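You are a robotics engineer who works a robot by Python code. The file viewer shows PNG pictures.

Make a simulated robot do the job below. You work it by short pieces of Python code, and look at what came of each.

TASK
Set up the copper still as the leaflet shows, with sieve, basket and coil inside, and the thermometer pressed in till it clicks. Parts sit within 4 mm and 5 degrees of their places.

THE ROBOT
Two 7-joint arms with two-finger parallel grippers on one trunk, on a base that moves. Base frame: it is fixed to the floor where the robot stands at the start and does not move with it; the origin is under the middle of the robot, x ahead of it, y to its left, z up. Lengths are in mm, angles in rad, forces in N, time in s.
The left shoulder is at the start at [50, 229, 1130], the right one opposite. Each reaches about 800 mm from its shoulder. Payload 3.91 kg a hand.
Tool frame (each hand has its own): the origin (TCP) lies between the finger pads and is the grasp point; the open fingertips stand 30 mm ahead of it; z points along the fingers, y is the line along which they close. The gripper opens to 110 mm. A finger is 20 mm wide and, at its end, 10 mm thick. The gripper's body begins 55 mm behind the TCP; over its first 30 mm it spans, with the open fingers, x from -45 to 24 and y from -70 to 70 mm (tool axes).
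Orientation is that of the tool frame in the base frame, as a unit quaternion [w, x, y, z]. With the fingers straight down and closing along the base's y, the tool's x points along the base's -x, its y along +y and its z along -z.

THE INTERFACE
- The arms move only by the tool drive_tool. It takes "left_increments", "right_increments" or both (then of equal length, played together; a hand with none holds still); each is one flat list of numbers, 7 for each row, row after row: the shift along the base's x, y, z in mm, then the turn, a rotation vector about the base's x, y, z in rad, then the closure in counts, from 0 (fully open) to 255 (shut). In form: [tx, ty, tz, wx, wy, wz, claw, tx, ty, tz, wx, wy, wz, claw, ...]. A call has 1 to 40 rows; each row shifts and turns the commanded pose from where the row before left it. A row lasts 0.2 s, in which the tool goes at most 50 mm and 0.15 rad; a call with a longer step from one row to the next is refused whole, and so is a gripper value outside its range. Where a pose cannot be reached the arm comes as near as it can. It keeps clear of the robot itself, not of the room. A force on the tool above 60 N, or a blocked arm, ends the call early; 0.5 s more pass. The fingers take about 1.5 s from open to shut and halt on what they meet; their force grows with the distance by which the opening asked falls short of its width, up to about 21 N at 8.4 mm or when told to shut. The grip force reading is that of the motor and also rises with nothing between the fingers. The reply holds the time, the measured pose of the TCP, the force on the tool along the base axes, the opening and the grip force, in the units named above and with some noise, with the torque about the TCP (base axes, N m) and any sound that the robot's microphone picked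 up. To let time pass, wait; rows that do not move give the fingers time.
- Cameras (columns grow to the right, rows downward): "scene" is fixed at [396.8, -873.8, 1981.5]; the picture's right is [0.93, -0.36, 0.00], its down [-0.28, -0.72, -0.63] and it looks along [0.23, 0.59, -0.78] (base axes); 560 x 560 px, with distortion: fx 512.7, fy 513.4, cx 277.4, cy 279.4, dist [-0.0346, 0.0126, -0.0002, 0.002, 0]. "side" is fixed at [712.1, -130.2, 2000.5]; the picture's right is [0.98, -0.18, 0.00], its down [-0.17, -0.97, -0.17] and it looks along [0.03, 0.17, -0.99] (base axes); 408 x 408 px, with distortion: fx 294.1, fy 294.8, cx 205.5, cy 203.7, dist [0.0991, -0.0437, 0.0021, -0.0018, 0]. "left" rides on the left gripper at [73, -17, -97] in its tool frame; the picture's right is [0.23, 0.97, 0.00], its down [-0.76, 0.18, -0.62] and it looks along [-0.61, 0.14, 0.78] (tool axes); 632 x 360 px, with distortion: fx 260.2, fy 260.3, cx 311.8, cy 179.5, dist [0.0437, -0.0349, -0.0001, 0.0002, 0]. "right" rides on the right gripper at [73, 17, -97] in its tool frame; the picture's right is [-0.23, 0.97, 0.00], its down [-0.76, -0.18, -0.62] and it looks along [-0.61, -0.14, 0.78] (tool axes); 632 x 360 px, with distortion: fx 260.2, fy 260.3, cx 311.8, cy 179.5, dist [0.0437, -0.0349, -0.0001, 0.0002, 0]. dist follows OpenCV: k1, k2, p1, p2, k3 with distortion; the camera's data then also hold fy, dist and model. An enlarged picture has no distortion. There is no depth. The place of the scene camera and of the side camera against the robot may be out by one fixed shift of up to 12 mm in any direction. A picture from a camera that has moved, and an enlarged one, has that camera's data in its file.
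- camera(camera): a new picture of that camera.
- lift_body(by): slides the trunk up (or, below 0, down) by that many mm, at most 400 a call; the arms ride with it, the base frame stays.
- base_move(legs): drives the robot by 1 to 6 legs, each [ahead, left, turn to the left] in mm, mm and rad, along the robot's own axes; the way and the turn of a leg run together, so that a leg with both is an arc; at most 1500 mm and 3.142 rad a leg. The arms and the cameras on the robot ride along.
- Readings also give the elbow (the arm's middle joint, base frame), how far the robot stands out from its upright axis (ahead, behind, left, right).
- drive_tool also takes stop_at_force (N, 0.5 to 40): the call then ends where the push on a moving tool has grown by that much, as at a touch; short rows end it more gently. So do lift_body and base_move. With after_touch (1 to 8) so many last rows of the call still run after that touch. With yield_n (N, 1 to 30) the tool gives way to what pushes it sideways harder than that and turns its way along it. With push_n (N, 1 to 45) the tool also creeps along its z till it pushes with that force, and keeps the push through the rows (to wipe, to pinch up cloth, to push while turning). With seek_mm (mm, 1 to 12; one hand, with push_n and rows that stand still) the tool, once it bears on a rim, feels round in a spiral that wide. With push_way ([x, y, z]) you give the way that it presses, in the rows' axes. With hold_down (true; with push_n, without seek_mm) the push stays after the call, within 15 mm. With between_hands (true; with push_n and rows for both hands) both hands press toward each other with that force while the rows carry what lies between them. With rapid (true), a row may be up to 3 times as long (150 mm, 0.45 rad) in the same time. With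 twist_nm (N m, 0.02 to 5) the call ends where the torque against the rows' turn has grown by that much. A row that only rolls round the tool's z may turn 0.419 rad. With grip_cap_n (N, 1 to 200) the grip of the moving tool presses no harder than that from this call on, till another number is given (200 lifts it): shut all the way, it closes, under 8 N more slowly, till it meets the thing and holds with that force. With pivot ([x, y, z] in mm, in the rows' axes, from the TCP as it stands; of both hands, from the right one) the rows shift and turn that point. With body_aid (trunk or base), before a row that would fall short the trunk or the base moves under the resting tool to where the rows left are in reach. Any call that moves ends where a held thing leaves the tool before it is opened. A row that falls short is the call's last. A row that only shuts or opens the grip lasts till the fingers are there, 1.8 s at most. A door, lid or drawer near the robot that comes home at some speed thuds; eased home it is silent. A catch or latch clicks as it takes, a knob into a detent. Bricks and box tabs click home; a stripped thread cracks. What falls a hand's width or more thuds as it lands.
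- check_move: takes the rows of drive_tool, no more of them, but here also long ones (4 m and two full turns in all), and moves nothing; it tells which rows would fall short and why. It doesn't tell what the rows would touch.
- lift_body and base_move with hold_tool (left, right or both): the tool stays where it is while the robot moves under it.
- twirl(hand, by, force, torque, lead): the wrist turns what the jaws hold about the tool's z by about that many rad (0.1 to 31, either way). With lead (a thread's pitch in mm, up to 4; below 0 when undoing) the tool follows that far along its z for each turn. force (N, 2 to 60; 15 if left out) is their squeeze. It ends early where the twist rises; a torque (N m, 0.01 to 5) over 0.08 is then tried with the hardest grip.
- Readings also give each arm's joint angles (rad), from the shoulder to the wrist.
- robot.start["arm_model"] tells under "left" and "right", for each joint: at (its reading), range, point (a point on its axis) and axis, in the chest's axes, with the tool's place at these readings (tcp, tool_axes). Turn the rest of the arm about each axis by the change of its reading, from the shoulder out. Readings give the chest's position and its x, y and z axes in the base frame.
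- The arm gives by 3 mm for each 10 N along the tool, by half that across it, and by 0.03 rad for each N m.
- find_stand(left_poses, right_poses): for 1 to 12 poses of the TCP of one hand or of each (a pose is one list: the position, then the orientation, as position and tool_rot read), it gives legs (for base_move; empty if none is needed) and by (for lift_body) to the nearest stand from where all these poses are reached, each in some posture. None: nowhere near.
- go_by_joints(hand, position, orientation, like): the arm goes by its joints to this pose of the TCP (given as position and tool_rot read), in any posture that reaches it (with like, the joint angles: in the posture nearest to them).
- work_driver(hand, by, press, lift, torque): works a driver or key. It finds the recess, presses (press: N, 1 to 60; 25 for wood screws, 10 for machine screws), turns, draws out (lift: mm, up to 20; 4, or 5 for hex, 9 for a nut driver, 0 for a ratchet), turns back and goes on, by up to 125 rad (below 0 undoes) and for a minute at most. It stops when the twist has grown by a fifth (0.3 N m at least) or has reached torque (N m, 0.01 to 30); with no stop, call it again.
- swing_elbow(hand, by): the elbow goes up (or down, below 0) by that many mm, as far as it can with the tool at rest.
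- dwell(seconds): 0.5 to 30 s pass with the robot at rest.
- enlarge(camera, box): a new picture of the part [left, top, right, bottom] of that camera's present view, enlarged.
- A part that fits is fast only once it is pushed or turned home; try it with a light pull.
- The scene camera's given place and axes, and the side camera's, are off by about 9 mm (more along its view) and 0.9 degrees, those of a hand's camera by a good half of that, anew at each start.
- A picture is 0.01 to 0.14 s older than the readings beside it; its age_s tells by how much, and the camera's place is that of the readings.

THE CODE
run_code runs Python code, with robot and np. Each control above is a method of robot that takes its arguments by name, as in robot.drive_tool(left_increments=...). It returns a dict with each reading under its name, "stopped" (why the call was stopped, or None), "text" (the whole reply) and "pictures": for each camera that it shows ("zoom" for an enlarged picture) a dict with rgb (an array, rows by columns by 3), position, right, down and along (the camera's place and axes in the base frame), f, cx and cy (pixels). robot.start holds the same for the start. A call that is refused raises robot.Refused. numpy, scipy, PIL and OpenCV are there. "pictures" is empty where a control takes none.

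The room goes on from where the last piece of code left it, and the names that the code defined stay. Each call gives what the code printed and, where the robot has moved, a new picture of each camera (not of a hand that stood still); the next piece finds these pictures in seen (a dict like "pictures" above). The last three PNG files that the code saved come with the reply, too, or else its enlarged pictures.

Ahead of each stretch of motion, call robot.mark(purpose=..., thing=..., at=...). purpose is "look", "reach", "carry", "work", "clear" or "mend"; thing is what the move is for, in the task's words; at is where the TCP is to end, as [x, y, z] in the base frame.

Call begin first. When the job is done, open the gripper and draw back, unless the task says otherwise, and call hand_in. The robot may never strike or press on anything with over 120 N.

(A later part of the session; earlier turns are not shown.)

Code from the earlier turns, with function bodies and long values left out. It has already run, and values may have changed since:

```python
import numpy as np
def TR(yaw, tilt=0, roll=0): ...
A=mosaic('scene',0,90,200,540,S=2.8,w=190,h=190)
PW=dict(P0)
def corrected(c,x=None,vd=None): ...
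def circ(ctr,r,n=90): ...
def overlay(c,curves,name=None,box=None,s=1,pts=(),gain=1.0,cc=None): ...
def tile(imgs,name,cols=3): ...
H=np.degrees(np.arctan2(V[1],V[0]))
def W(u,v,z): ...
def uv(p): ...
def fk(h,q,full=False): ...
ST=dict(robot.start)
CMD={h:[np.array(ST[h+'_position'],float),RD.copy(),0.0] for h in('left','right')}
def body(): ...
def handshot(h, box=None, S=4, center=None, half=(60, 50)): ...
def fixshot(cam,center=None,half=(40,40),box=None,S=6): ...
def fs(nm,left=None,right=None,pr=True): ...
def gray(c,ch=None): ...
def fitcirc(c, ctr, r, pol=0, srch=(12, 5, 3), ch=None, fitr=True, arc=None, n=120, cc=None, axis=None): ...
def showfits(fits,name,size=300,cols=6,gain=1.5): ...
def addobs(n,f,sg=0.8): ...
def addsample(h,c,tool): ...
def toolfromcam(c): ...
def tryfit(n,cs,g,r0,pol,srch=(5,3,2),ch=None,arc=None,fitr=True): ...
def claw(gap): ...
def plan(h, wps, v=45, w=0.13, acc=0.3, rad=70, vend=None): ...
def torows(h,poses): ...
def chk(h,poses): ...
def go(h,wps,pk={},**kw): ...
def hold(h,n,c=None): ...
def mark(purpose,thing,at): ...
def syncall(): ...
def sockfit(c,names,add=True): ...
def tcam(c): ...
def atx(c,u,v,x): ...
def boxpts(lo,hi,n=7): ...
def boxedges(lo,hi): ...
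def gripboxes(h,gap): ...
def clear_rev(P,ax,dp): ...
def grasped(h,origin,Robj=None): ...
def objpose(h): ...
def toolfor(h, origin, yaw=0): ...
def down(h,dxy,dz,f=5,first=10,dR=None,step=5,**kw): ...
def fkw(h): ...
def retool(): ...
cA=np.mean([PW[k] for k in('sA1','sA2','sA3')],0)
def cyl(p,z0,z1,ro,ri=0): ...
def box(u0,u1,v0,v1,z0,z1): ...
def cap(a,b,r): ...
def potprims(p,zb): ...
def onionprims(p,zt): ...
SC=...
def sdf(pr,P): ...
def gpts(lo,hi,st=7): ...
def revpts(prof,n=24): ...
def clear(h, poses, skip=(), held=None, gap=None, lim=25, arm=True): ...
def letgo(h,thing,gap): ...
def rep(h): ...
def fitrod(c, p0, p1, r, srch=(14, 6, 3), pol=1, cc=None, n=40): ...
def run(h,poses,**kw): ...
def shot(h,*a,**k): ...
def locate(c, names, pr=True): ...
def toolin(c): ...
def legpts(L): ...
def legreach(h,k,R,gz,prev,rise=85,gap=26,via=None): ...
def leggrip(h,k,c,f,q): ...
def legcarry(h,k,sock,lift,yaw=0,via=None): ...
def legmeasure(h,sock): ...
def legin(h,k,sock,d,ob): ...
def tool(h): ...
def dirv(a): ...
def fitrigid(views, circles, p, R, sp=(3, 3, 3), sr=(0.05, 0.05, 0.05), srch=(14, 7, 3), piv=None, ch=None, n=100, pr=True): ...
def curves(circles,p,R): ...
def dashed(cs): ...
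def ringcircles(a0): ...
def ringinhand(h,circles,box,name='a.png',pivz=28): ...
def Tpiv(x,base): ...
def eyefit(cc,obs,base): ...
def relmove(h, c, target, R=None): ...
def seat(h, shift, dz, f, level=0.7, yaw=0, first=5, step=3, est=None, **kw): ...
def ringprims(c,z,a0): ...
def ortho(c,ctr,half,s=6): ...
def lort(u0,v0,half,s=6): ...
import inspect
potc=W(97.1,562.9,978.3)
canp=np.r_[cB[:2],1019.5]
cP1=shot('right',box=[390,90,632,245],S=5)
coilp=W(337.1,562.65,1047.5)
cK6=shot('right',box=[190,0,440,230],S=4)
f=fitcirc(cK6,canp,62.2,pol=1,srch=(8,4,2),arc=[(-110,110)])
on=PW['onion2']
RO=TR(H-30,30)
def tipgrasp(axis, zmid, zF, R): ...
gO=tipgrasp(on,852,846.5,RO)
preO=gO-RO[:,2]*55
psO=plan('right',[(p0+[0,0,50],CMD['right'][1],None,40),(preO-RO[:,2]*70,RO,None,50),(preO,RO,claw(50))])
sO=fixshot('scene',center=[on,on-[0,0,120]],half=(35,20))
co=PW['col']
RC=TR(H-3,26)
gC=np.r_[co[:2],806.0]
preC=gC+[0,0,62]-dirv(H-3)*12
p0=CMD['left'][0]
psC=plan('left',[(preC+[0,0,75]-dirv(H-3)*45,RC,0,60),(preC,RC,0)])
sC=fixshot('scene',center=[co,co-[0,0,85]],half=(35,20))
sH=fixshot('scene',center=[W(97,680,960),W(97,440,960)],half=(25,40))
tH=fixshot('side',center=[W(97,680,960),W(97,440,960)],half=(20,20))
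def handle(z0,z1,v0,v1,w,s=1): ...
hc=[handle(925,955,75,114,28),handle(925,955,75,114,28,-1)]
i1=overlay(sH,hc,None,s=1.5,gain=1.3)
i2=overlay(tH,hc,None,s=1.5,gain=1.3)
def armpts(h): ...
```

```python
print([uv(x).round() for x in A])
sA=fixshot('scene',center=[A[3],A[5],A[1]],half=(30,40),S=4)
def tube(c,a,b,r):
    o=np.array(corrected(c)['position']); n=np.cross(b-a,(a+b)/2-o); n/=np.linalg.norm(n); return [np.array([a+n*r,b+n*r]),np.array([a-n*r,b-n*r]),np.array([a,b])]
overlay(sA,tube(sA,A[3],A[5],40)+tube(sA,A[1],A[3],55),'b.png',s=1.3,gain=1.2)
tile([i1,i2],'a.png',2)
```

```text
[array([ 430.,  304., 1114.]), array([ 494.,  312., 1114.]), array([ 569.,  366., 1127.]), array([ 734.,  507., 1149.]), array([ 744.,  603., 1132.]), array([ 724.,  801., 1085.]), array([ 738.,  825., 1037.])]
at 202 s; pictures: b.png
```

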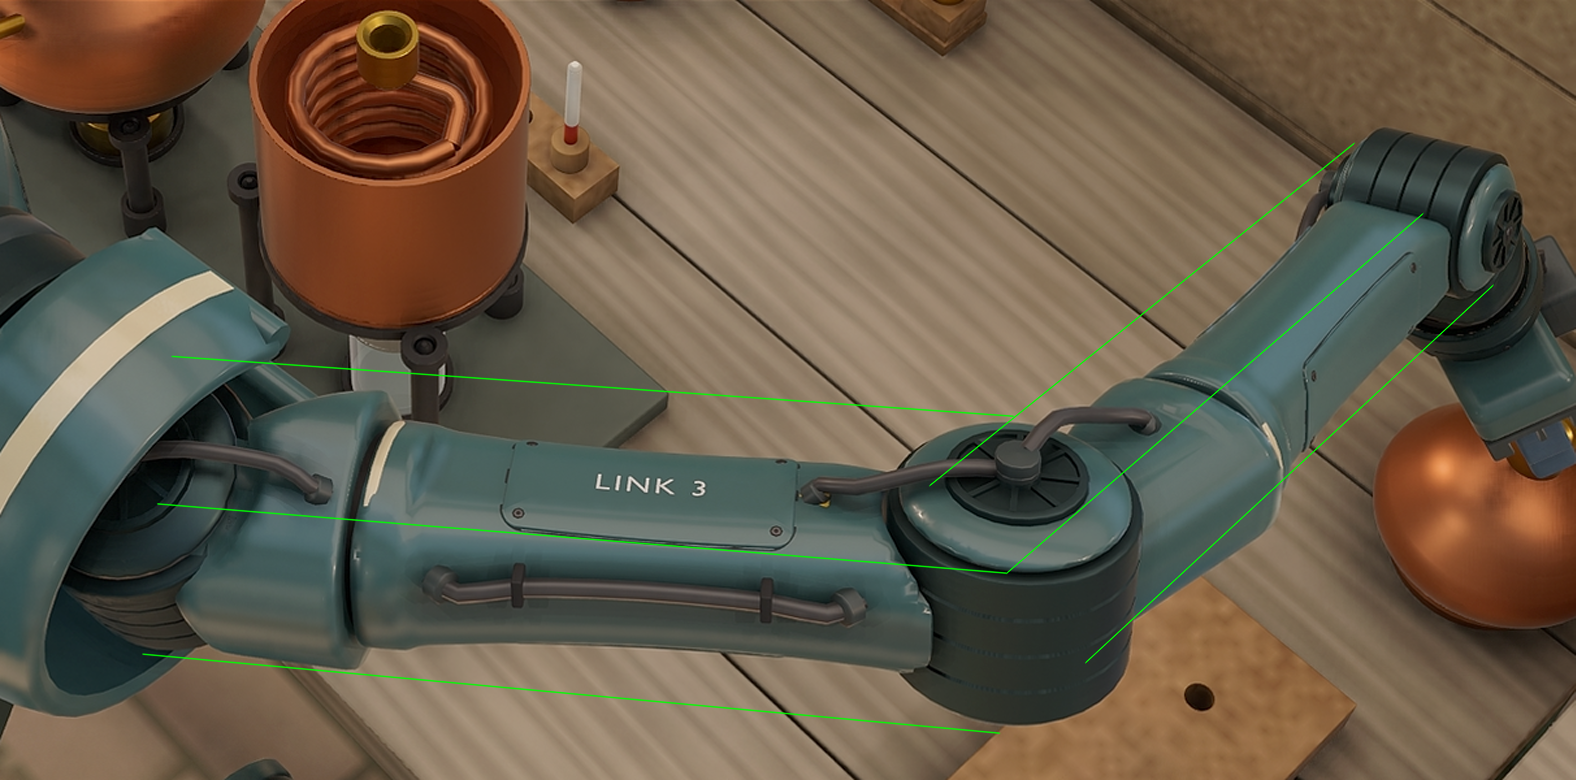

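View /workdir/runs/start0/a.png

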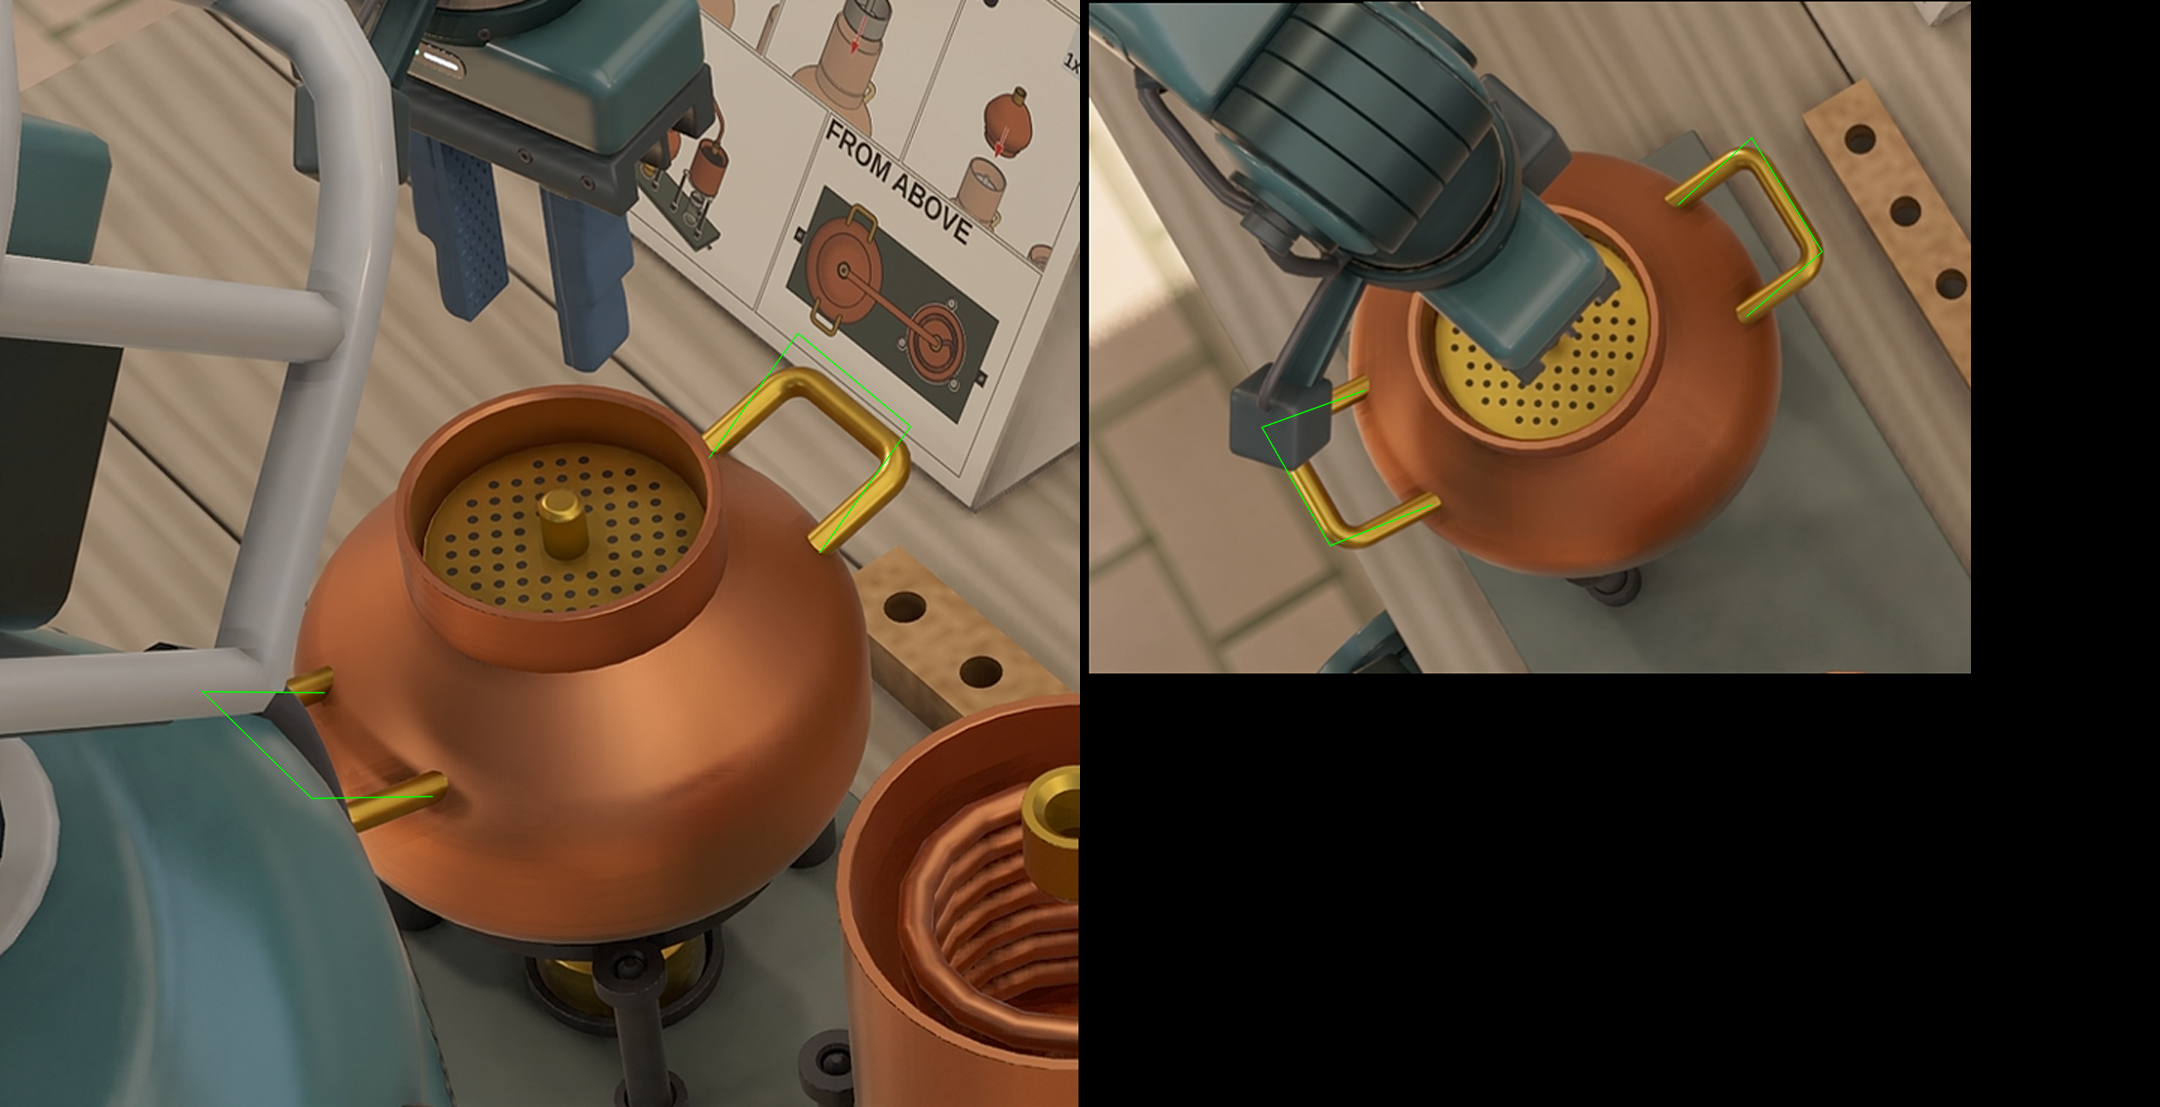

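```python
print(SC['col'],SC['pipe'],SC['pstand'],SC['basket'],SC['th'],SC['onion'],sep='\n')
def hcaps(s): 
    h=handle(927,943,75,114,28,s); return [cap(h[i],h[i+1],6) for i in range(3)]
SC['pot']=[cyl(cA,839,925,90),cyl(cA,925,945,78),cyl(cA,945,957,62),cyl(cA,957,978.3,49.5,45)]+hcaps(1)+hcaps(-1)
src=inspect.getsource(clear)
src=src.replace("pts=fk(h,q,True)[2]@Rc.T+cp; qs.append(q)","F_=fk(h,q,True); pts=F_[2]@Rc.T+cp; axs=F_[3]@Rc.T; qs.append(q)")
src=src.replace("rad={'upper':62,'fore':50}","sets['elbow']=np.linspace(pts[3]-axs[3]*30,pts[3]+axs[3]*30,5); sets['wrist']=np.linspace(pts[5]-axs[5]*20,pts[5]+axs[5]*20,3); rad={'upper':50,'fore':42,'elbow':48,'wrist':40}")
clear_src=src; exec(src)
RC=TR(H-5,25)
gC=np.r_[co[:2],813.0]; preC=gC+[0,0,56]-dirv(H-5)*10
psC=plan('left',[(preC+[0,0,95]-dirv(H-5)*55,RC,0,70),(preC,RC,0)])
clear('left',psC); print('--'); clear('left',psC+[(gC+[0,0,30],RC,0),(gC,RC,0)]); print(chk('left',psC+[(gC+[0,0,30],RC,0),(gC,RC,0)]))
```

```text
[('cyl', array([895.61, 146.75]), 740.3, 827, 45, 49.5)]
[('cyl', array([964.17, 247.02]), 880, 936, 0, 12), ('cap', array([963.92, 246.36, 900.  ]), array([990.19, 178.25, 900.  ]), 8), ('cap', array([990.19, 178.25, 900.  ]), array([1049.92,   23.37,  805.  ]), 8), ('cap', array([1049.92,   23.37,  805.  ]), array([1049.92,   23.37,  760.  ]), 8)]
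[('box', array([ 98. , 970. , 740.3]), array([ 135., 1006.,  880.])), ('box', array([ 98. , 970. , 740.3]), array([ 375., 1006.,  748.])), ('box', array([338. , 970. , 740.3]), array([ 375., 1006.,  760.]))]
[('cyl', array([320.72, 517.01]), 740.3, 780, 39, 42), ('cyl', array([320.72, 517.01]), 740.3, 807, 0, 5)]
[('cyl', array([789.97, -10.08]), 760, 851, 0, 4.5), ('cyl', array([789.97, -10.08]), 760, 778, 0, 11)]
[('cyl', array([1140.66, -407.16]), 841, 863, 0, 14.5), ('cyl', array([1140.66, -407.16]), 817, 841, 0, 40), ('cyl', array([1140.66, -407.16]), 742, 817, 0, 62)]
clear: fing-col 10.6@1.0
   rows 12 q end [ 1.56  0.04 -1.87  0.84 -1.65  0.99 -2.47] q7 -2.47 -1.69 elbow [   7.  560. 1105.]
--
clear: fing-col 1.9@0.91, elbow-pot 19.2@1.0, fore-pot 28.2@1.0, upper-pot 42.2@1.0
   rows 14 q end [ 1.44 -0.05 -1.89  0.69 -1.67  0.91 -2.51] q7 -2.51 -1.69 elbow [  33.  559. 1069.]
every row is in reach
at 202 s; pictures: scene, side
```

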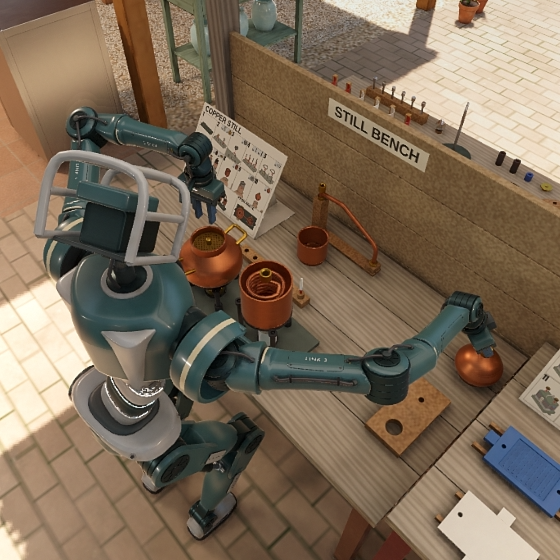

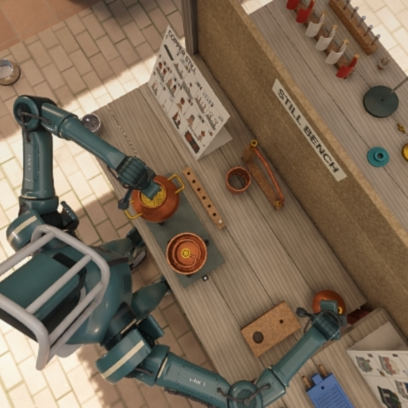

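```python
print(uv(dirv(H-5)),uv(RC[:,2]),uv(RC[:,1]))
hd_=np.r_[RC[:2,2],0]; hd_/=np.linalg.norm(hd_)
preC=gC+[0,0,56]-hd_*10
psC=plan('left',[(preC+[0,0,95]-hd_*55,RC,0,70),(preC,RC,0)])
clear('left',psC+[(gC+[0,0,30],RC,0),(gC,RC,0)]); print(chk('left',psC+[(gC+[0,0,30],RC,0),(gC,RC,0)]))
```

```text
[0.96 0.28 0.  ] [ 0.04  0.42 -0.91] [-1.    0.09  0.  ]
clear: fing-col 6.5@0.91, elbow-pot 19.7@1.0, fore-pot 28.5@1.0, upper-pot 42.7@1.0
   rows 14 q end [ 1.45 -0.05 -1.89  0.69 -1.67  0.9  -2.51] q7 -2.51 -1.68 elbow [  33.  559. 1070.]
every row is in reach
at 202 s; pictures: scene, side
```

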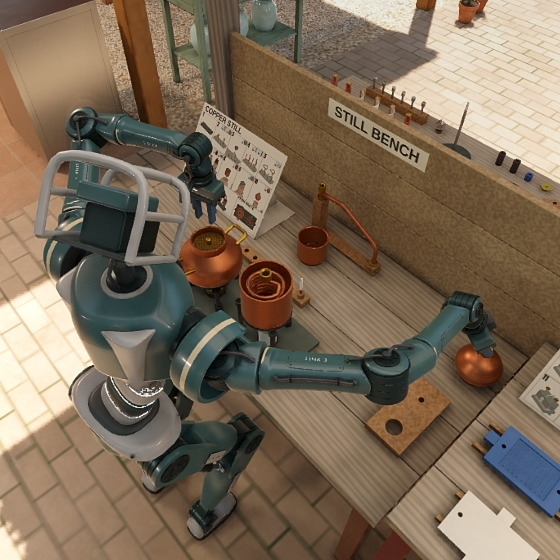

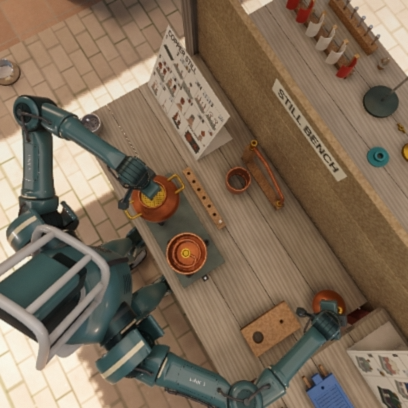

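```python
mark('reach','column',gC)
r=run('left',psC); body()
cC=shot('left',center=[co],half=(150,120),S=4)
COLC=[([0,0,0],49.4,0,[(60,300)]),([0,0,0],46.6,0,None),([0,0,-72],49.4,0,[(-60,60)])]
f=fitcirc(cC,co,49.4,srch=(12,6,3)); print(uv(f['P']),f['r'],f['inl'])
overlay(cC,dashed([circ(co,49.4),circ(co,46.5),circ(np.r_[co[:2],739],43),circ(np.r_[co[:2],755],49.4)]),'a.png',s=1.2,gain=1.3)
clear('left',[(gC+[0,0,30],RC,0),(gC,RC,0)])
```

```text
left t 204.4 uvz [183.  877.  868.2] d_cmd [-1.4 -1.5 -0.8] rot [-0.08 -0.16  0.12] F [-0.1  0.   0.1] T [-0.01  0.01 -0.01] gap 109.7 grip 0.0 
base uv [272.9 231.1] hd 7.6 chest z 1113.7 elbows [   6.  561. 1106.] [ 734.  506. 1147.] qL [1.569, 0.045, -1.874, 0.894, -1.669, 0.988, -2.417] qR [1.847, 1.065, -2.147, 1.105, -1.67, 0.934, -2.354]
[185.38 887.84 826.46] 47.664118281562025 0.3416666666666667
clear: fing-col 6.5@0.0, elbow-pot 19.0@1.0, fore-pot 28.1@1.0, upper-pot 41.9@1.0
   rows 2 q end [ 1.45 -0.04 -1.89  0.69 -1.67  0.91 -2.51] q7 -2.51 -2.49 elbow [  32.  559. 1069.]
at 204 s; pictures: scene, left, side, a.png
```

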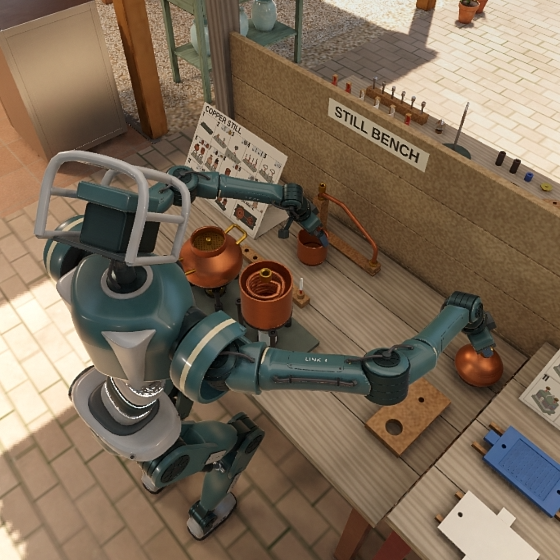

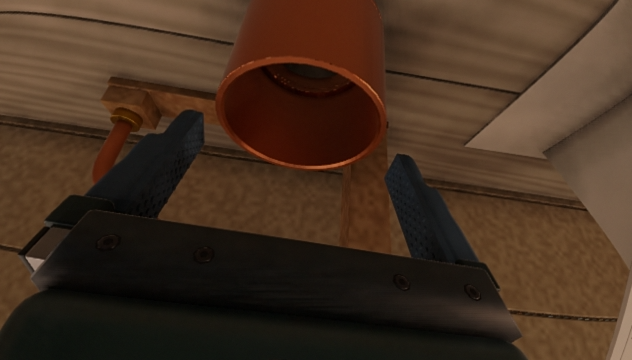

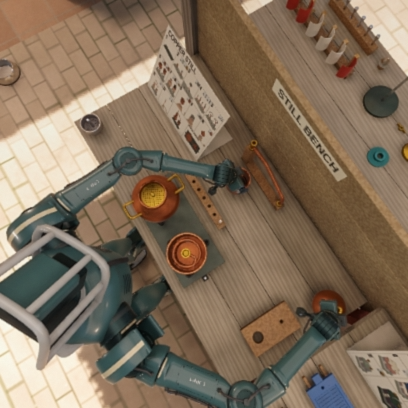

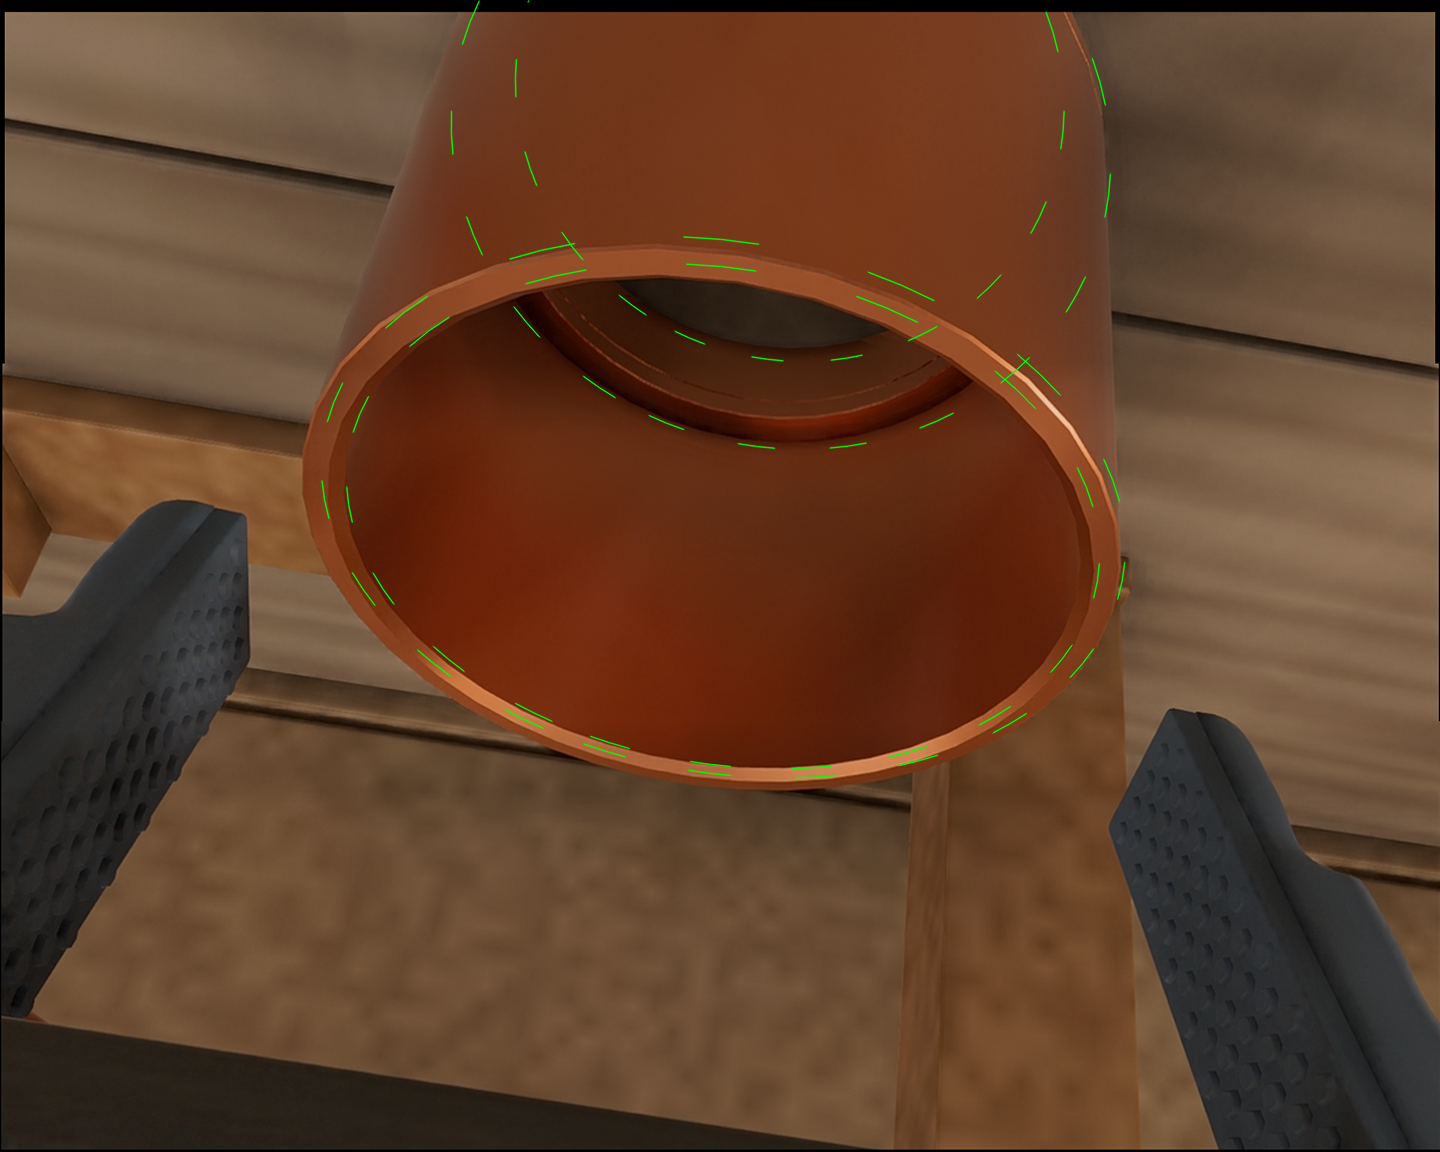

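```python
for z in (827.5,828.5,829.5):
    out=[]
    for c,p_ in ((cC,co+W(1.2,0,0)),(sC,co),(cP1,co)):
        f=fitcirc(c,np.r_[p_[:2],z],49.3,srch=(5,3,2),arc=[(70,290)]); out.append((uv(f['P'])[:2].round(1),round(f['r'],1),round(f['inl'],2)))
    print(z,out)
co2=np.r_[(co+W(1.0,0,0))[:2],828.5]
overlay(cC,dashed([circ(co2,49.3),circ(co2,46.5),circ(np.r_[co2[:2],739],40),circ(np.r_[co2[:2],758],45)]),'a.png',s=1.2,gain=1.3)
```

```text
827.5 [(array([186.6, 890.2]), np.float64(47.5), 0.9), (array([184.9, 887. ]), np.float64(48.2), 0.7), (array([185.9, 887.2]), np.float64(49.3), 0.48)]
828.5 [(array([186.6, 888.6]), np.float64(49.9), 0.84), (array([187.8, 885.1]), np.float64(50.0), 0.6), (array([186.1, 888.5]), np.float64(49.7), 0.92)]
829.5 [(array([186.6, 887.3]), np.float64(49.4), 0.85), (array([186.5, 887.2]), np.float64(49.4), 0.78), (array([186.5, 887.5]), np.float64(49.5), 0.9)]
at 204 s; pictures: a.png
```

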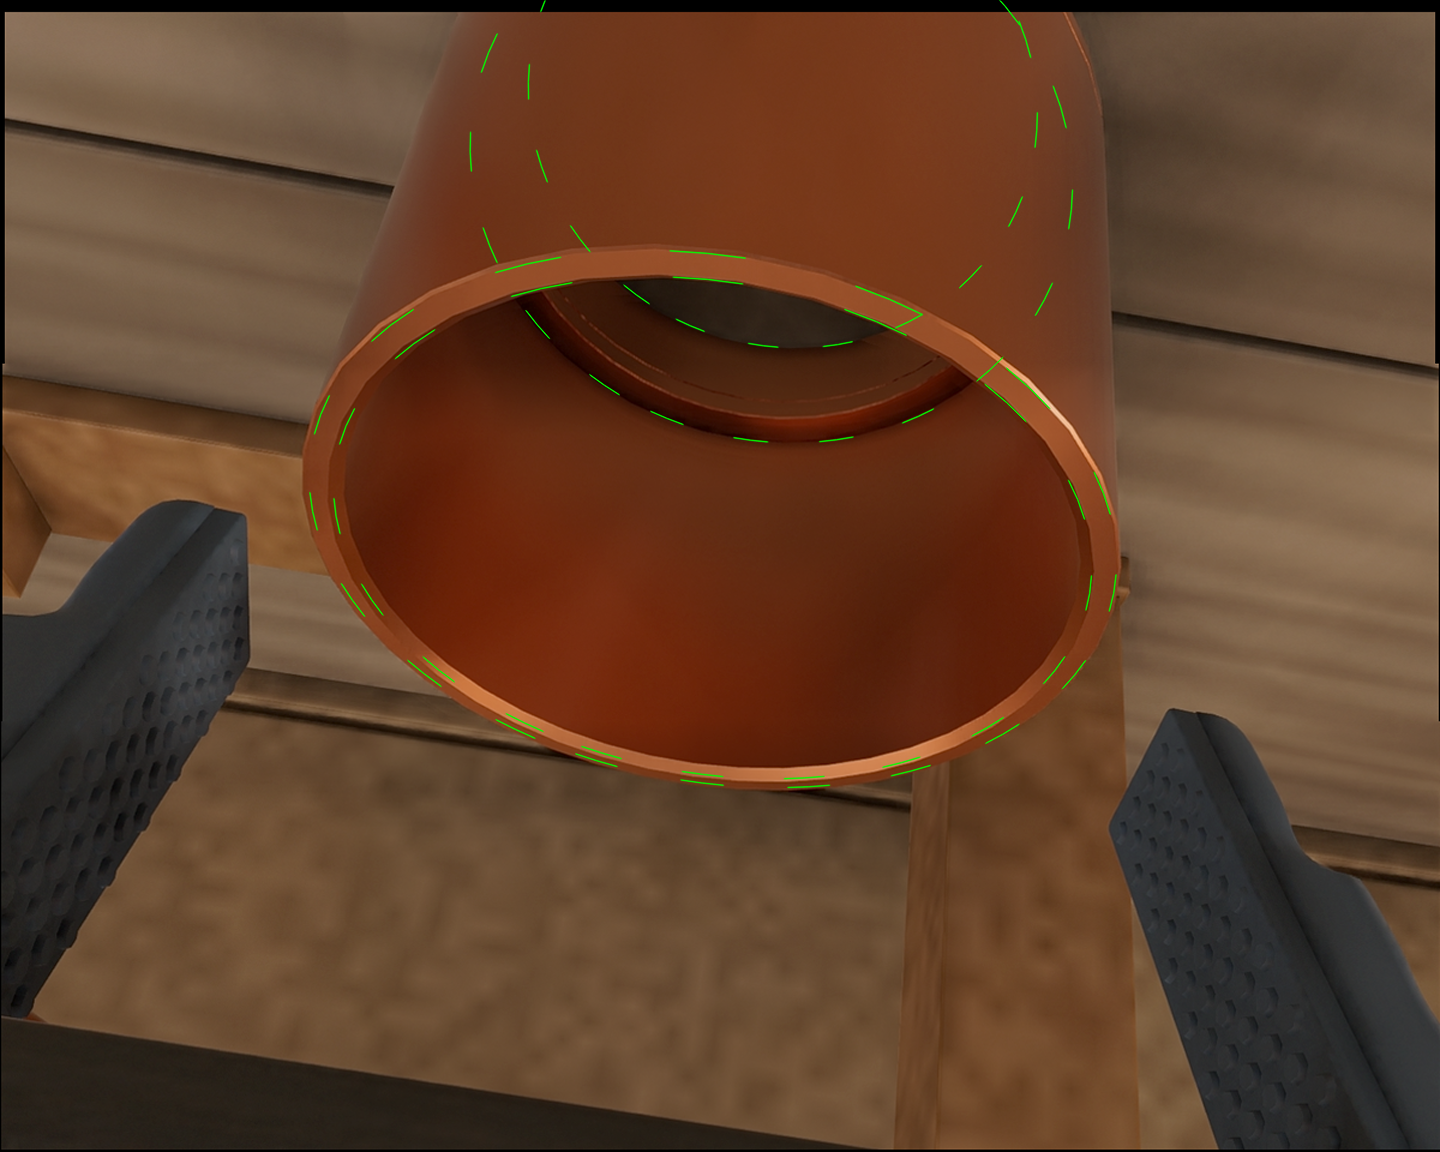

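```python
co=W(186.55,887.3,829.5); SC['col']=[cyl(co,740,829.5,49.4,45)]
g=relmove('left',cC,np.r_[co[:2],816.0],RC)
ps=plan('left',[(g[0]+[0,0,30]-hd_*3,g[1],0),(g[0],g[1],0)],v=22)
clear('left',ps)
ps.append((g[0],g[1],255))
mark('reach','column',g[0])
r=run('left',ps); body()
cC2=shot('left',center=[co],half=(150,130),S=4)
fC=fitcirc(cC2,co,49.4,srch=(8,4,2),arc=[(-60,60),(130,230)]); print(uv(fC['P']),fC['r'],fC['inl'])
overlay(cC2,dashed([circ(co,49.4),circ(co,46.5),circ(np.r_[co[:2],739],40),circ(np.r_[co[:2],758],45)]),'a.png',s=1.2,gain=1.3)
```

```text
clear: fing-col 5.3@1.0, elbow-pot 20.2@1.0, fore-pot 30.3@1.0, upper-pot 43.6@1.0
   rows 5 q end [ 1.45 -0.05 -1.89  0.69 -1.67  0.91 -2.5 ] q7 -2.5 -2.43 elbow [  34.  560. 1071.]
left t 206.8 uvz [185.6 888.5 816.9] d_cmd [-2.4 -0.2  0.1] rot [ 0.13 -0.04 -0.28] F [0.9 0.8 0.3] T [-0.06 -0.03  0.01] gap 98.1 grip 20.3 
base uv [272.9 231.1] hd 7.6 chest z 1113.7 elbows [  34.  559. 1068.] [ 734.  506. 1147.] qL [1.452, -0.042, -1.887, 0.702, -1.679, 0.911, -2.505] qR [1.847, 1.065, -2.147, 1.105, -1.67, 0.934, -2.354]
[185.85 886.56 829.5 ] 48.04832172437507 0.6986301369863014
at 207 s; pictures: scene, left, side, a.png
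```

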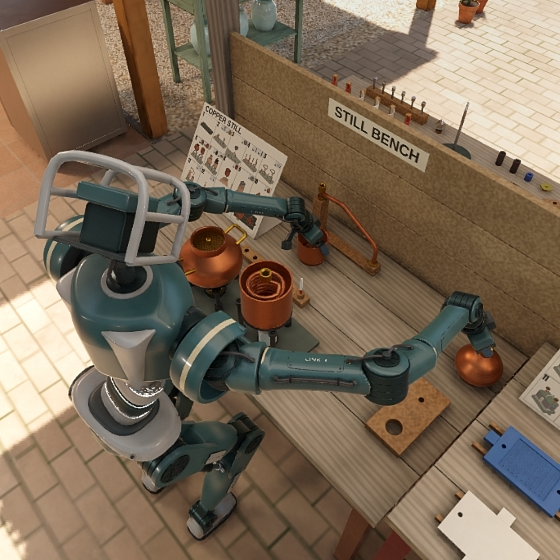

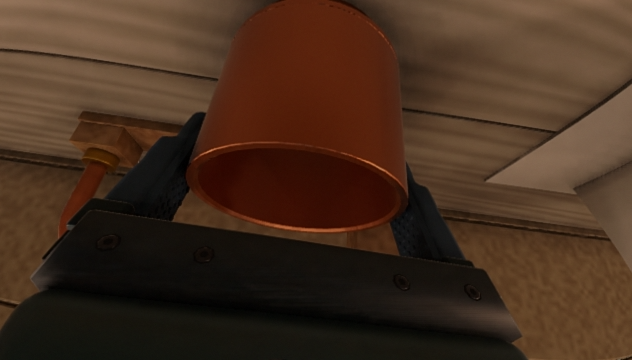

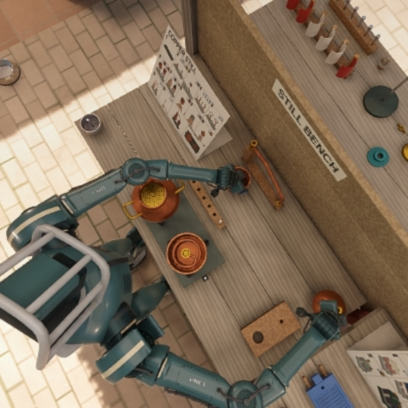

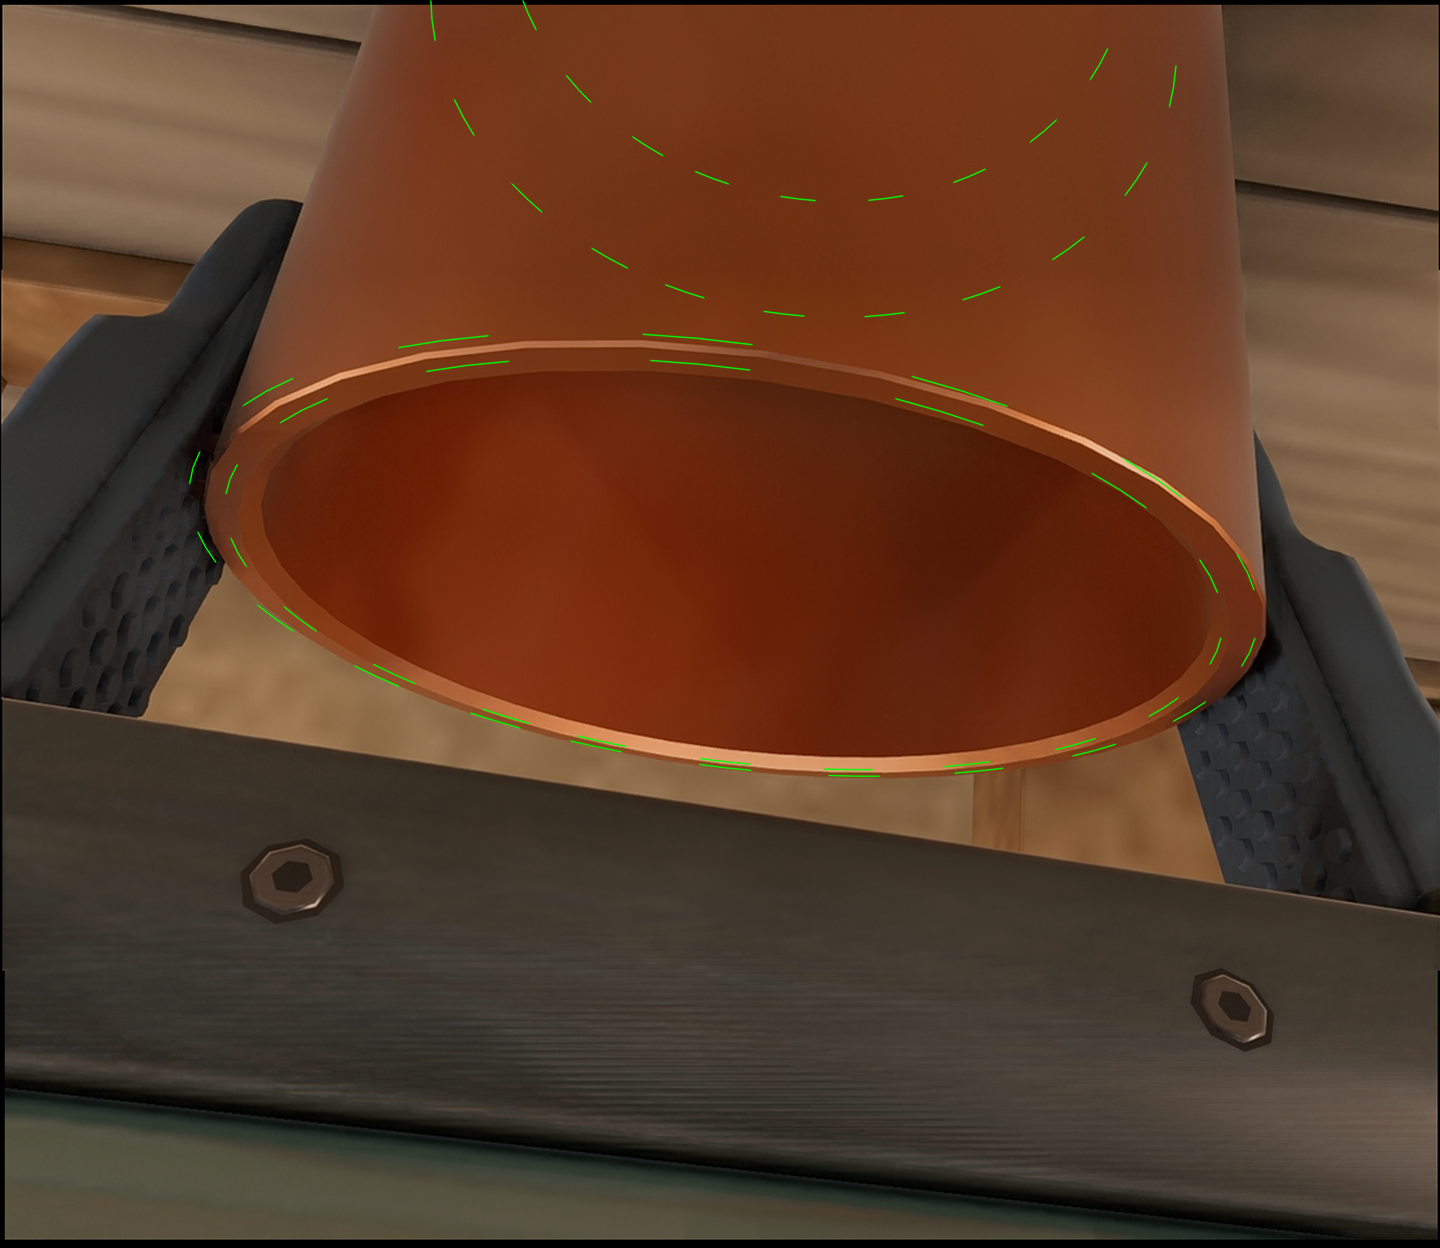

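```python
grasped('left',W(185.4,887.5,829.5)); SC.pop('col',None)
cC2=shot('left',box=[170,0,430,245],S=4)
clpts=np.concatenate([circ([0,0,z],49.4,24) for z in (0,-35,-72)]+[circ([0,0,-90],44,24)])
pt,Rt=toolfor('left',np.r_[potc[:2],978.3+90+11],42)
p0=CMD['left'][0]
ps=plan('left',[(p0+[0,0,70]-hd_*8,CMD['left'][1],None,50),(W(140,720,1095),None,None,90),(pt+[0,0,32],Rt,None,26),(pt,Rt,None)])
clear('left',ps,held=clpts,gap=98); print(chk('left',ps))
```

```text
in tool [ -4.62   0.26 -11.9 ]
clear: held-pot 11.0@1.0, held-table 12.2@0.0, elbow-pot 30.4@0.0, fore-pot 40.2@0.0, upper-pot 53.3@0.0
   rows 14 q end [ 2.25  0.61 -1.76  2.26 -1.38  1.62 -1.06] q7 -2.48 -1.06 elbow [-146.  437. 1279.]
every row is in reach
at 207 s; pictures: scene, side, 1379_zoom.png, 1380_zoom.png, 1381_zoom.png
```

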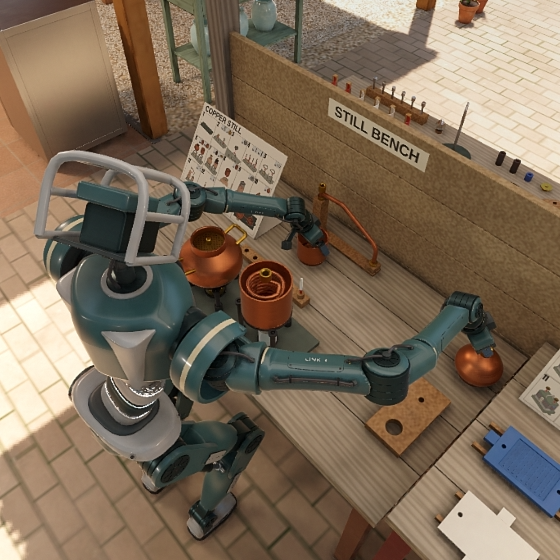

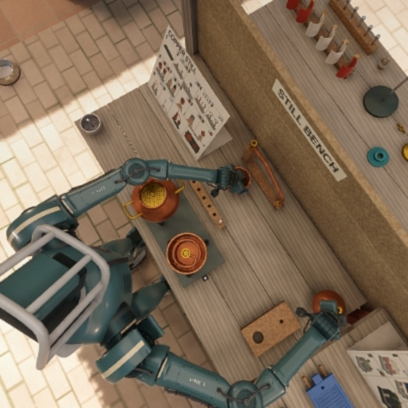

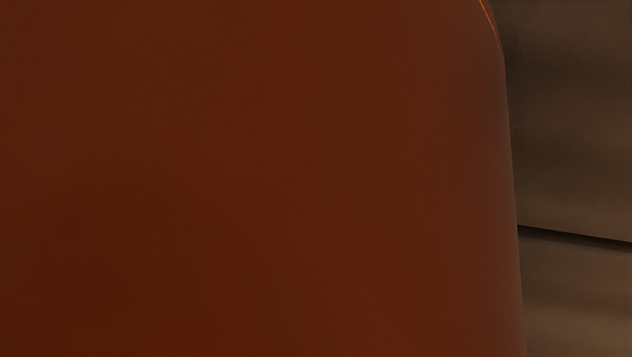

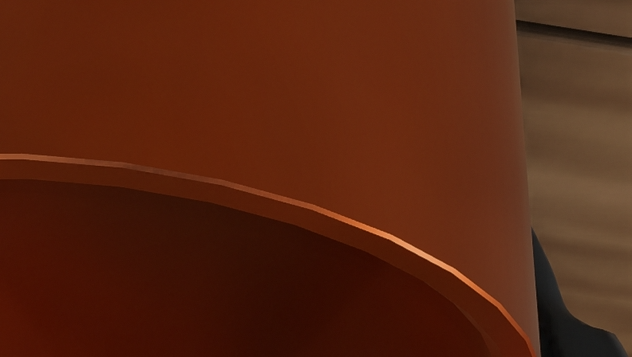

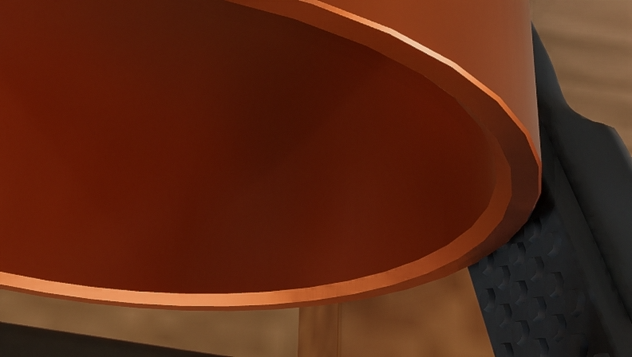

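```python
mark('carry','column',pt-[0,0,28])
r=run('left',ps); body()
po,Ro=objpose('left'); print(uv(po),uv(Ro[:,2]))
cC3=shot('left',box=[170,0,430,245],S=4)
sC2=fixshot('scene',center=[po,potc-[0,0,30]],half=(30,15))
cv_=dashed([po+circ([0,0,0],49.4)@Ro.T,po+circ([0,0,-73],49.4)@Ro.T,po+circ([0,0,-90],43)@Ro.T,circ(potc,49.3),circ(potc-[0,0,21],49.3)])
overlay(cC3,cv_,'a.png',s=1.3,gain=1.4); overlay(sC2,cv_,'b.png',s=2,gain=1.3)
```

```text
left t 210.0 uvz [  95.1  562.7 1066.8] d_cmd [-1.6 -1.1  0.2] rot [0.2  0.22 0.2 ] F [-0.4 -0.  -2.6] T [-0.02 -0.03  0.01] gap 98.1 grip 21.1 
base uv [272.9 231.1] hd 7.6 chest z 1113.8 elbows [-146.  432. 1286.] [ 731.  508. 1150.] qL [2.274, 0.604, -1.782, 2.267, -1.381, 1.597, -1.056] qR [1.847, 1.065, -2.147, 1.105, -1.67, 0.934, -2.354]
[  95.45  561.82 1079.41] [ 0. -0.  1.]
at 210 s; pictures: scene, left, side, a.png, b.png
```

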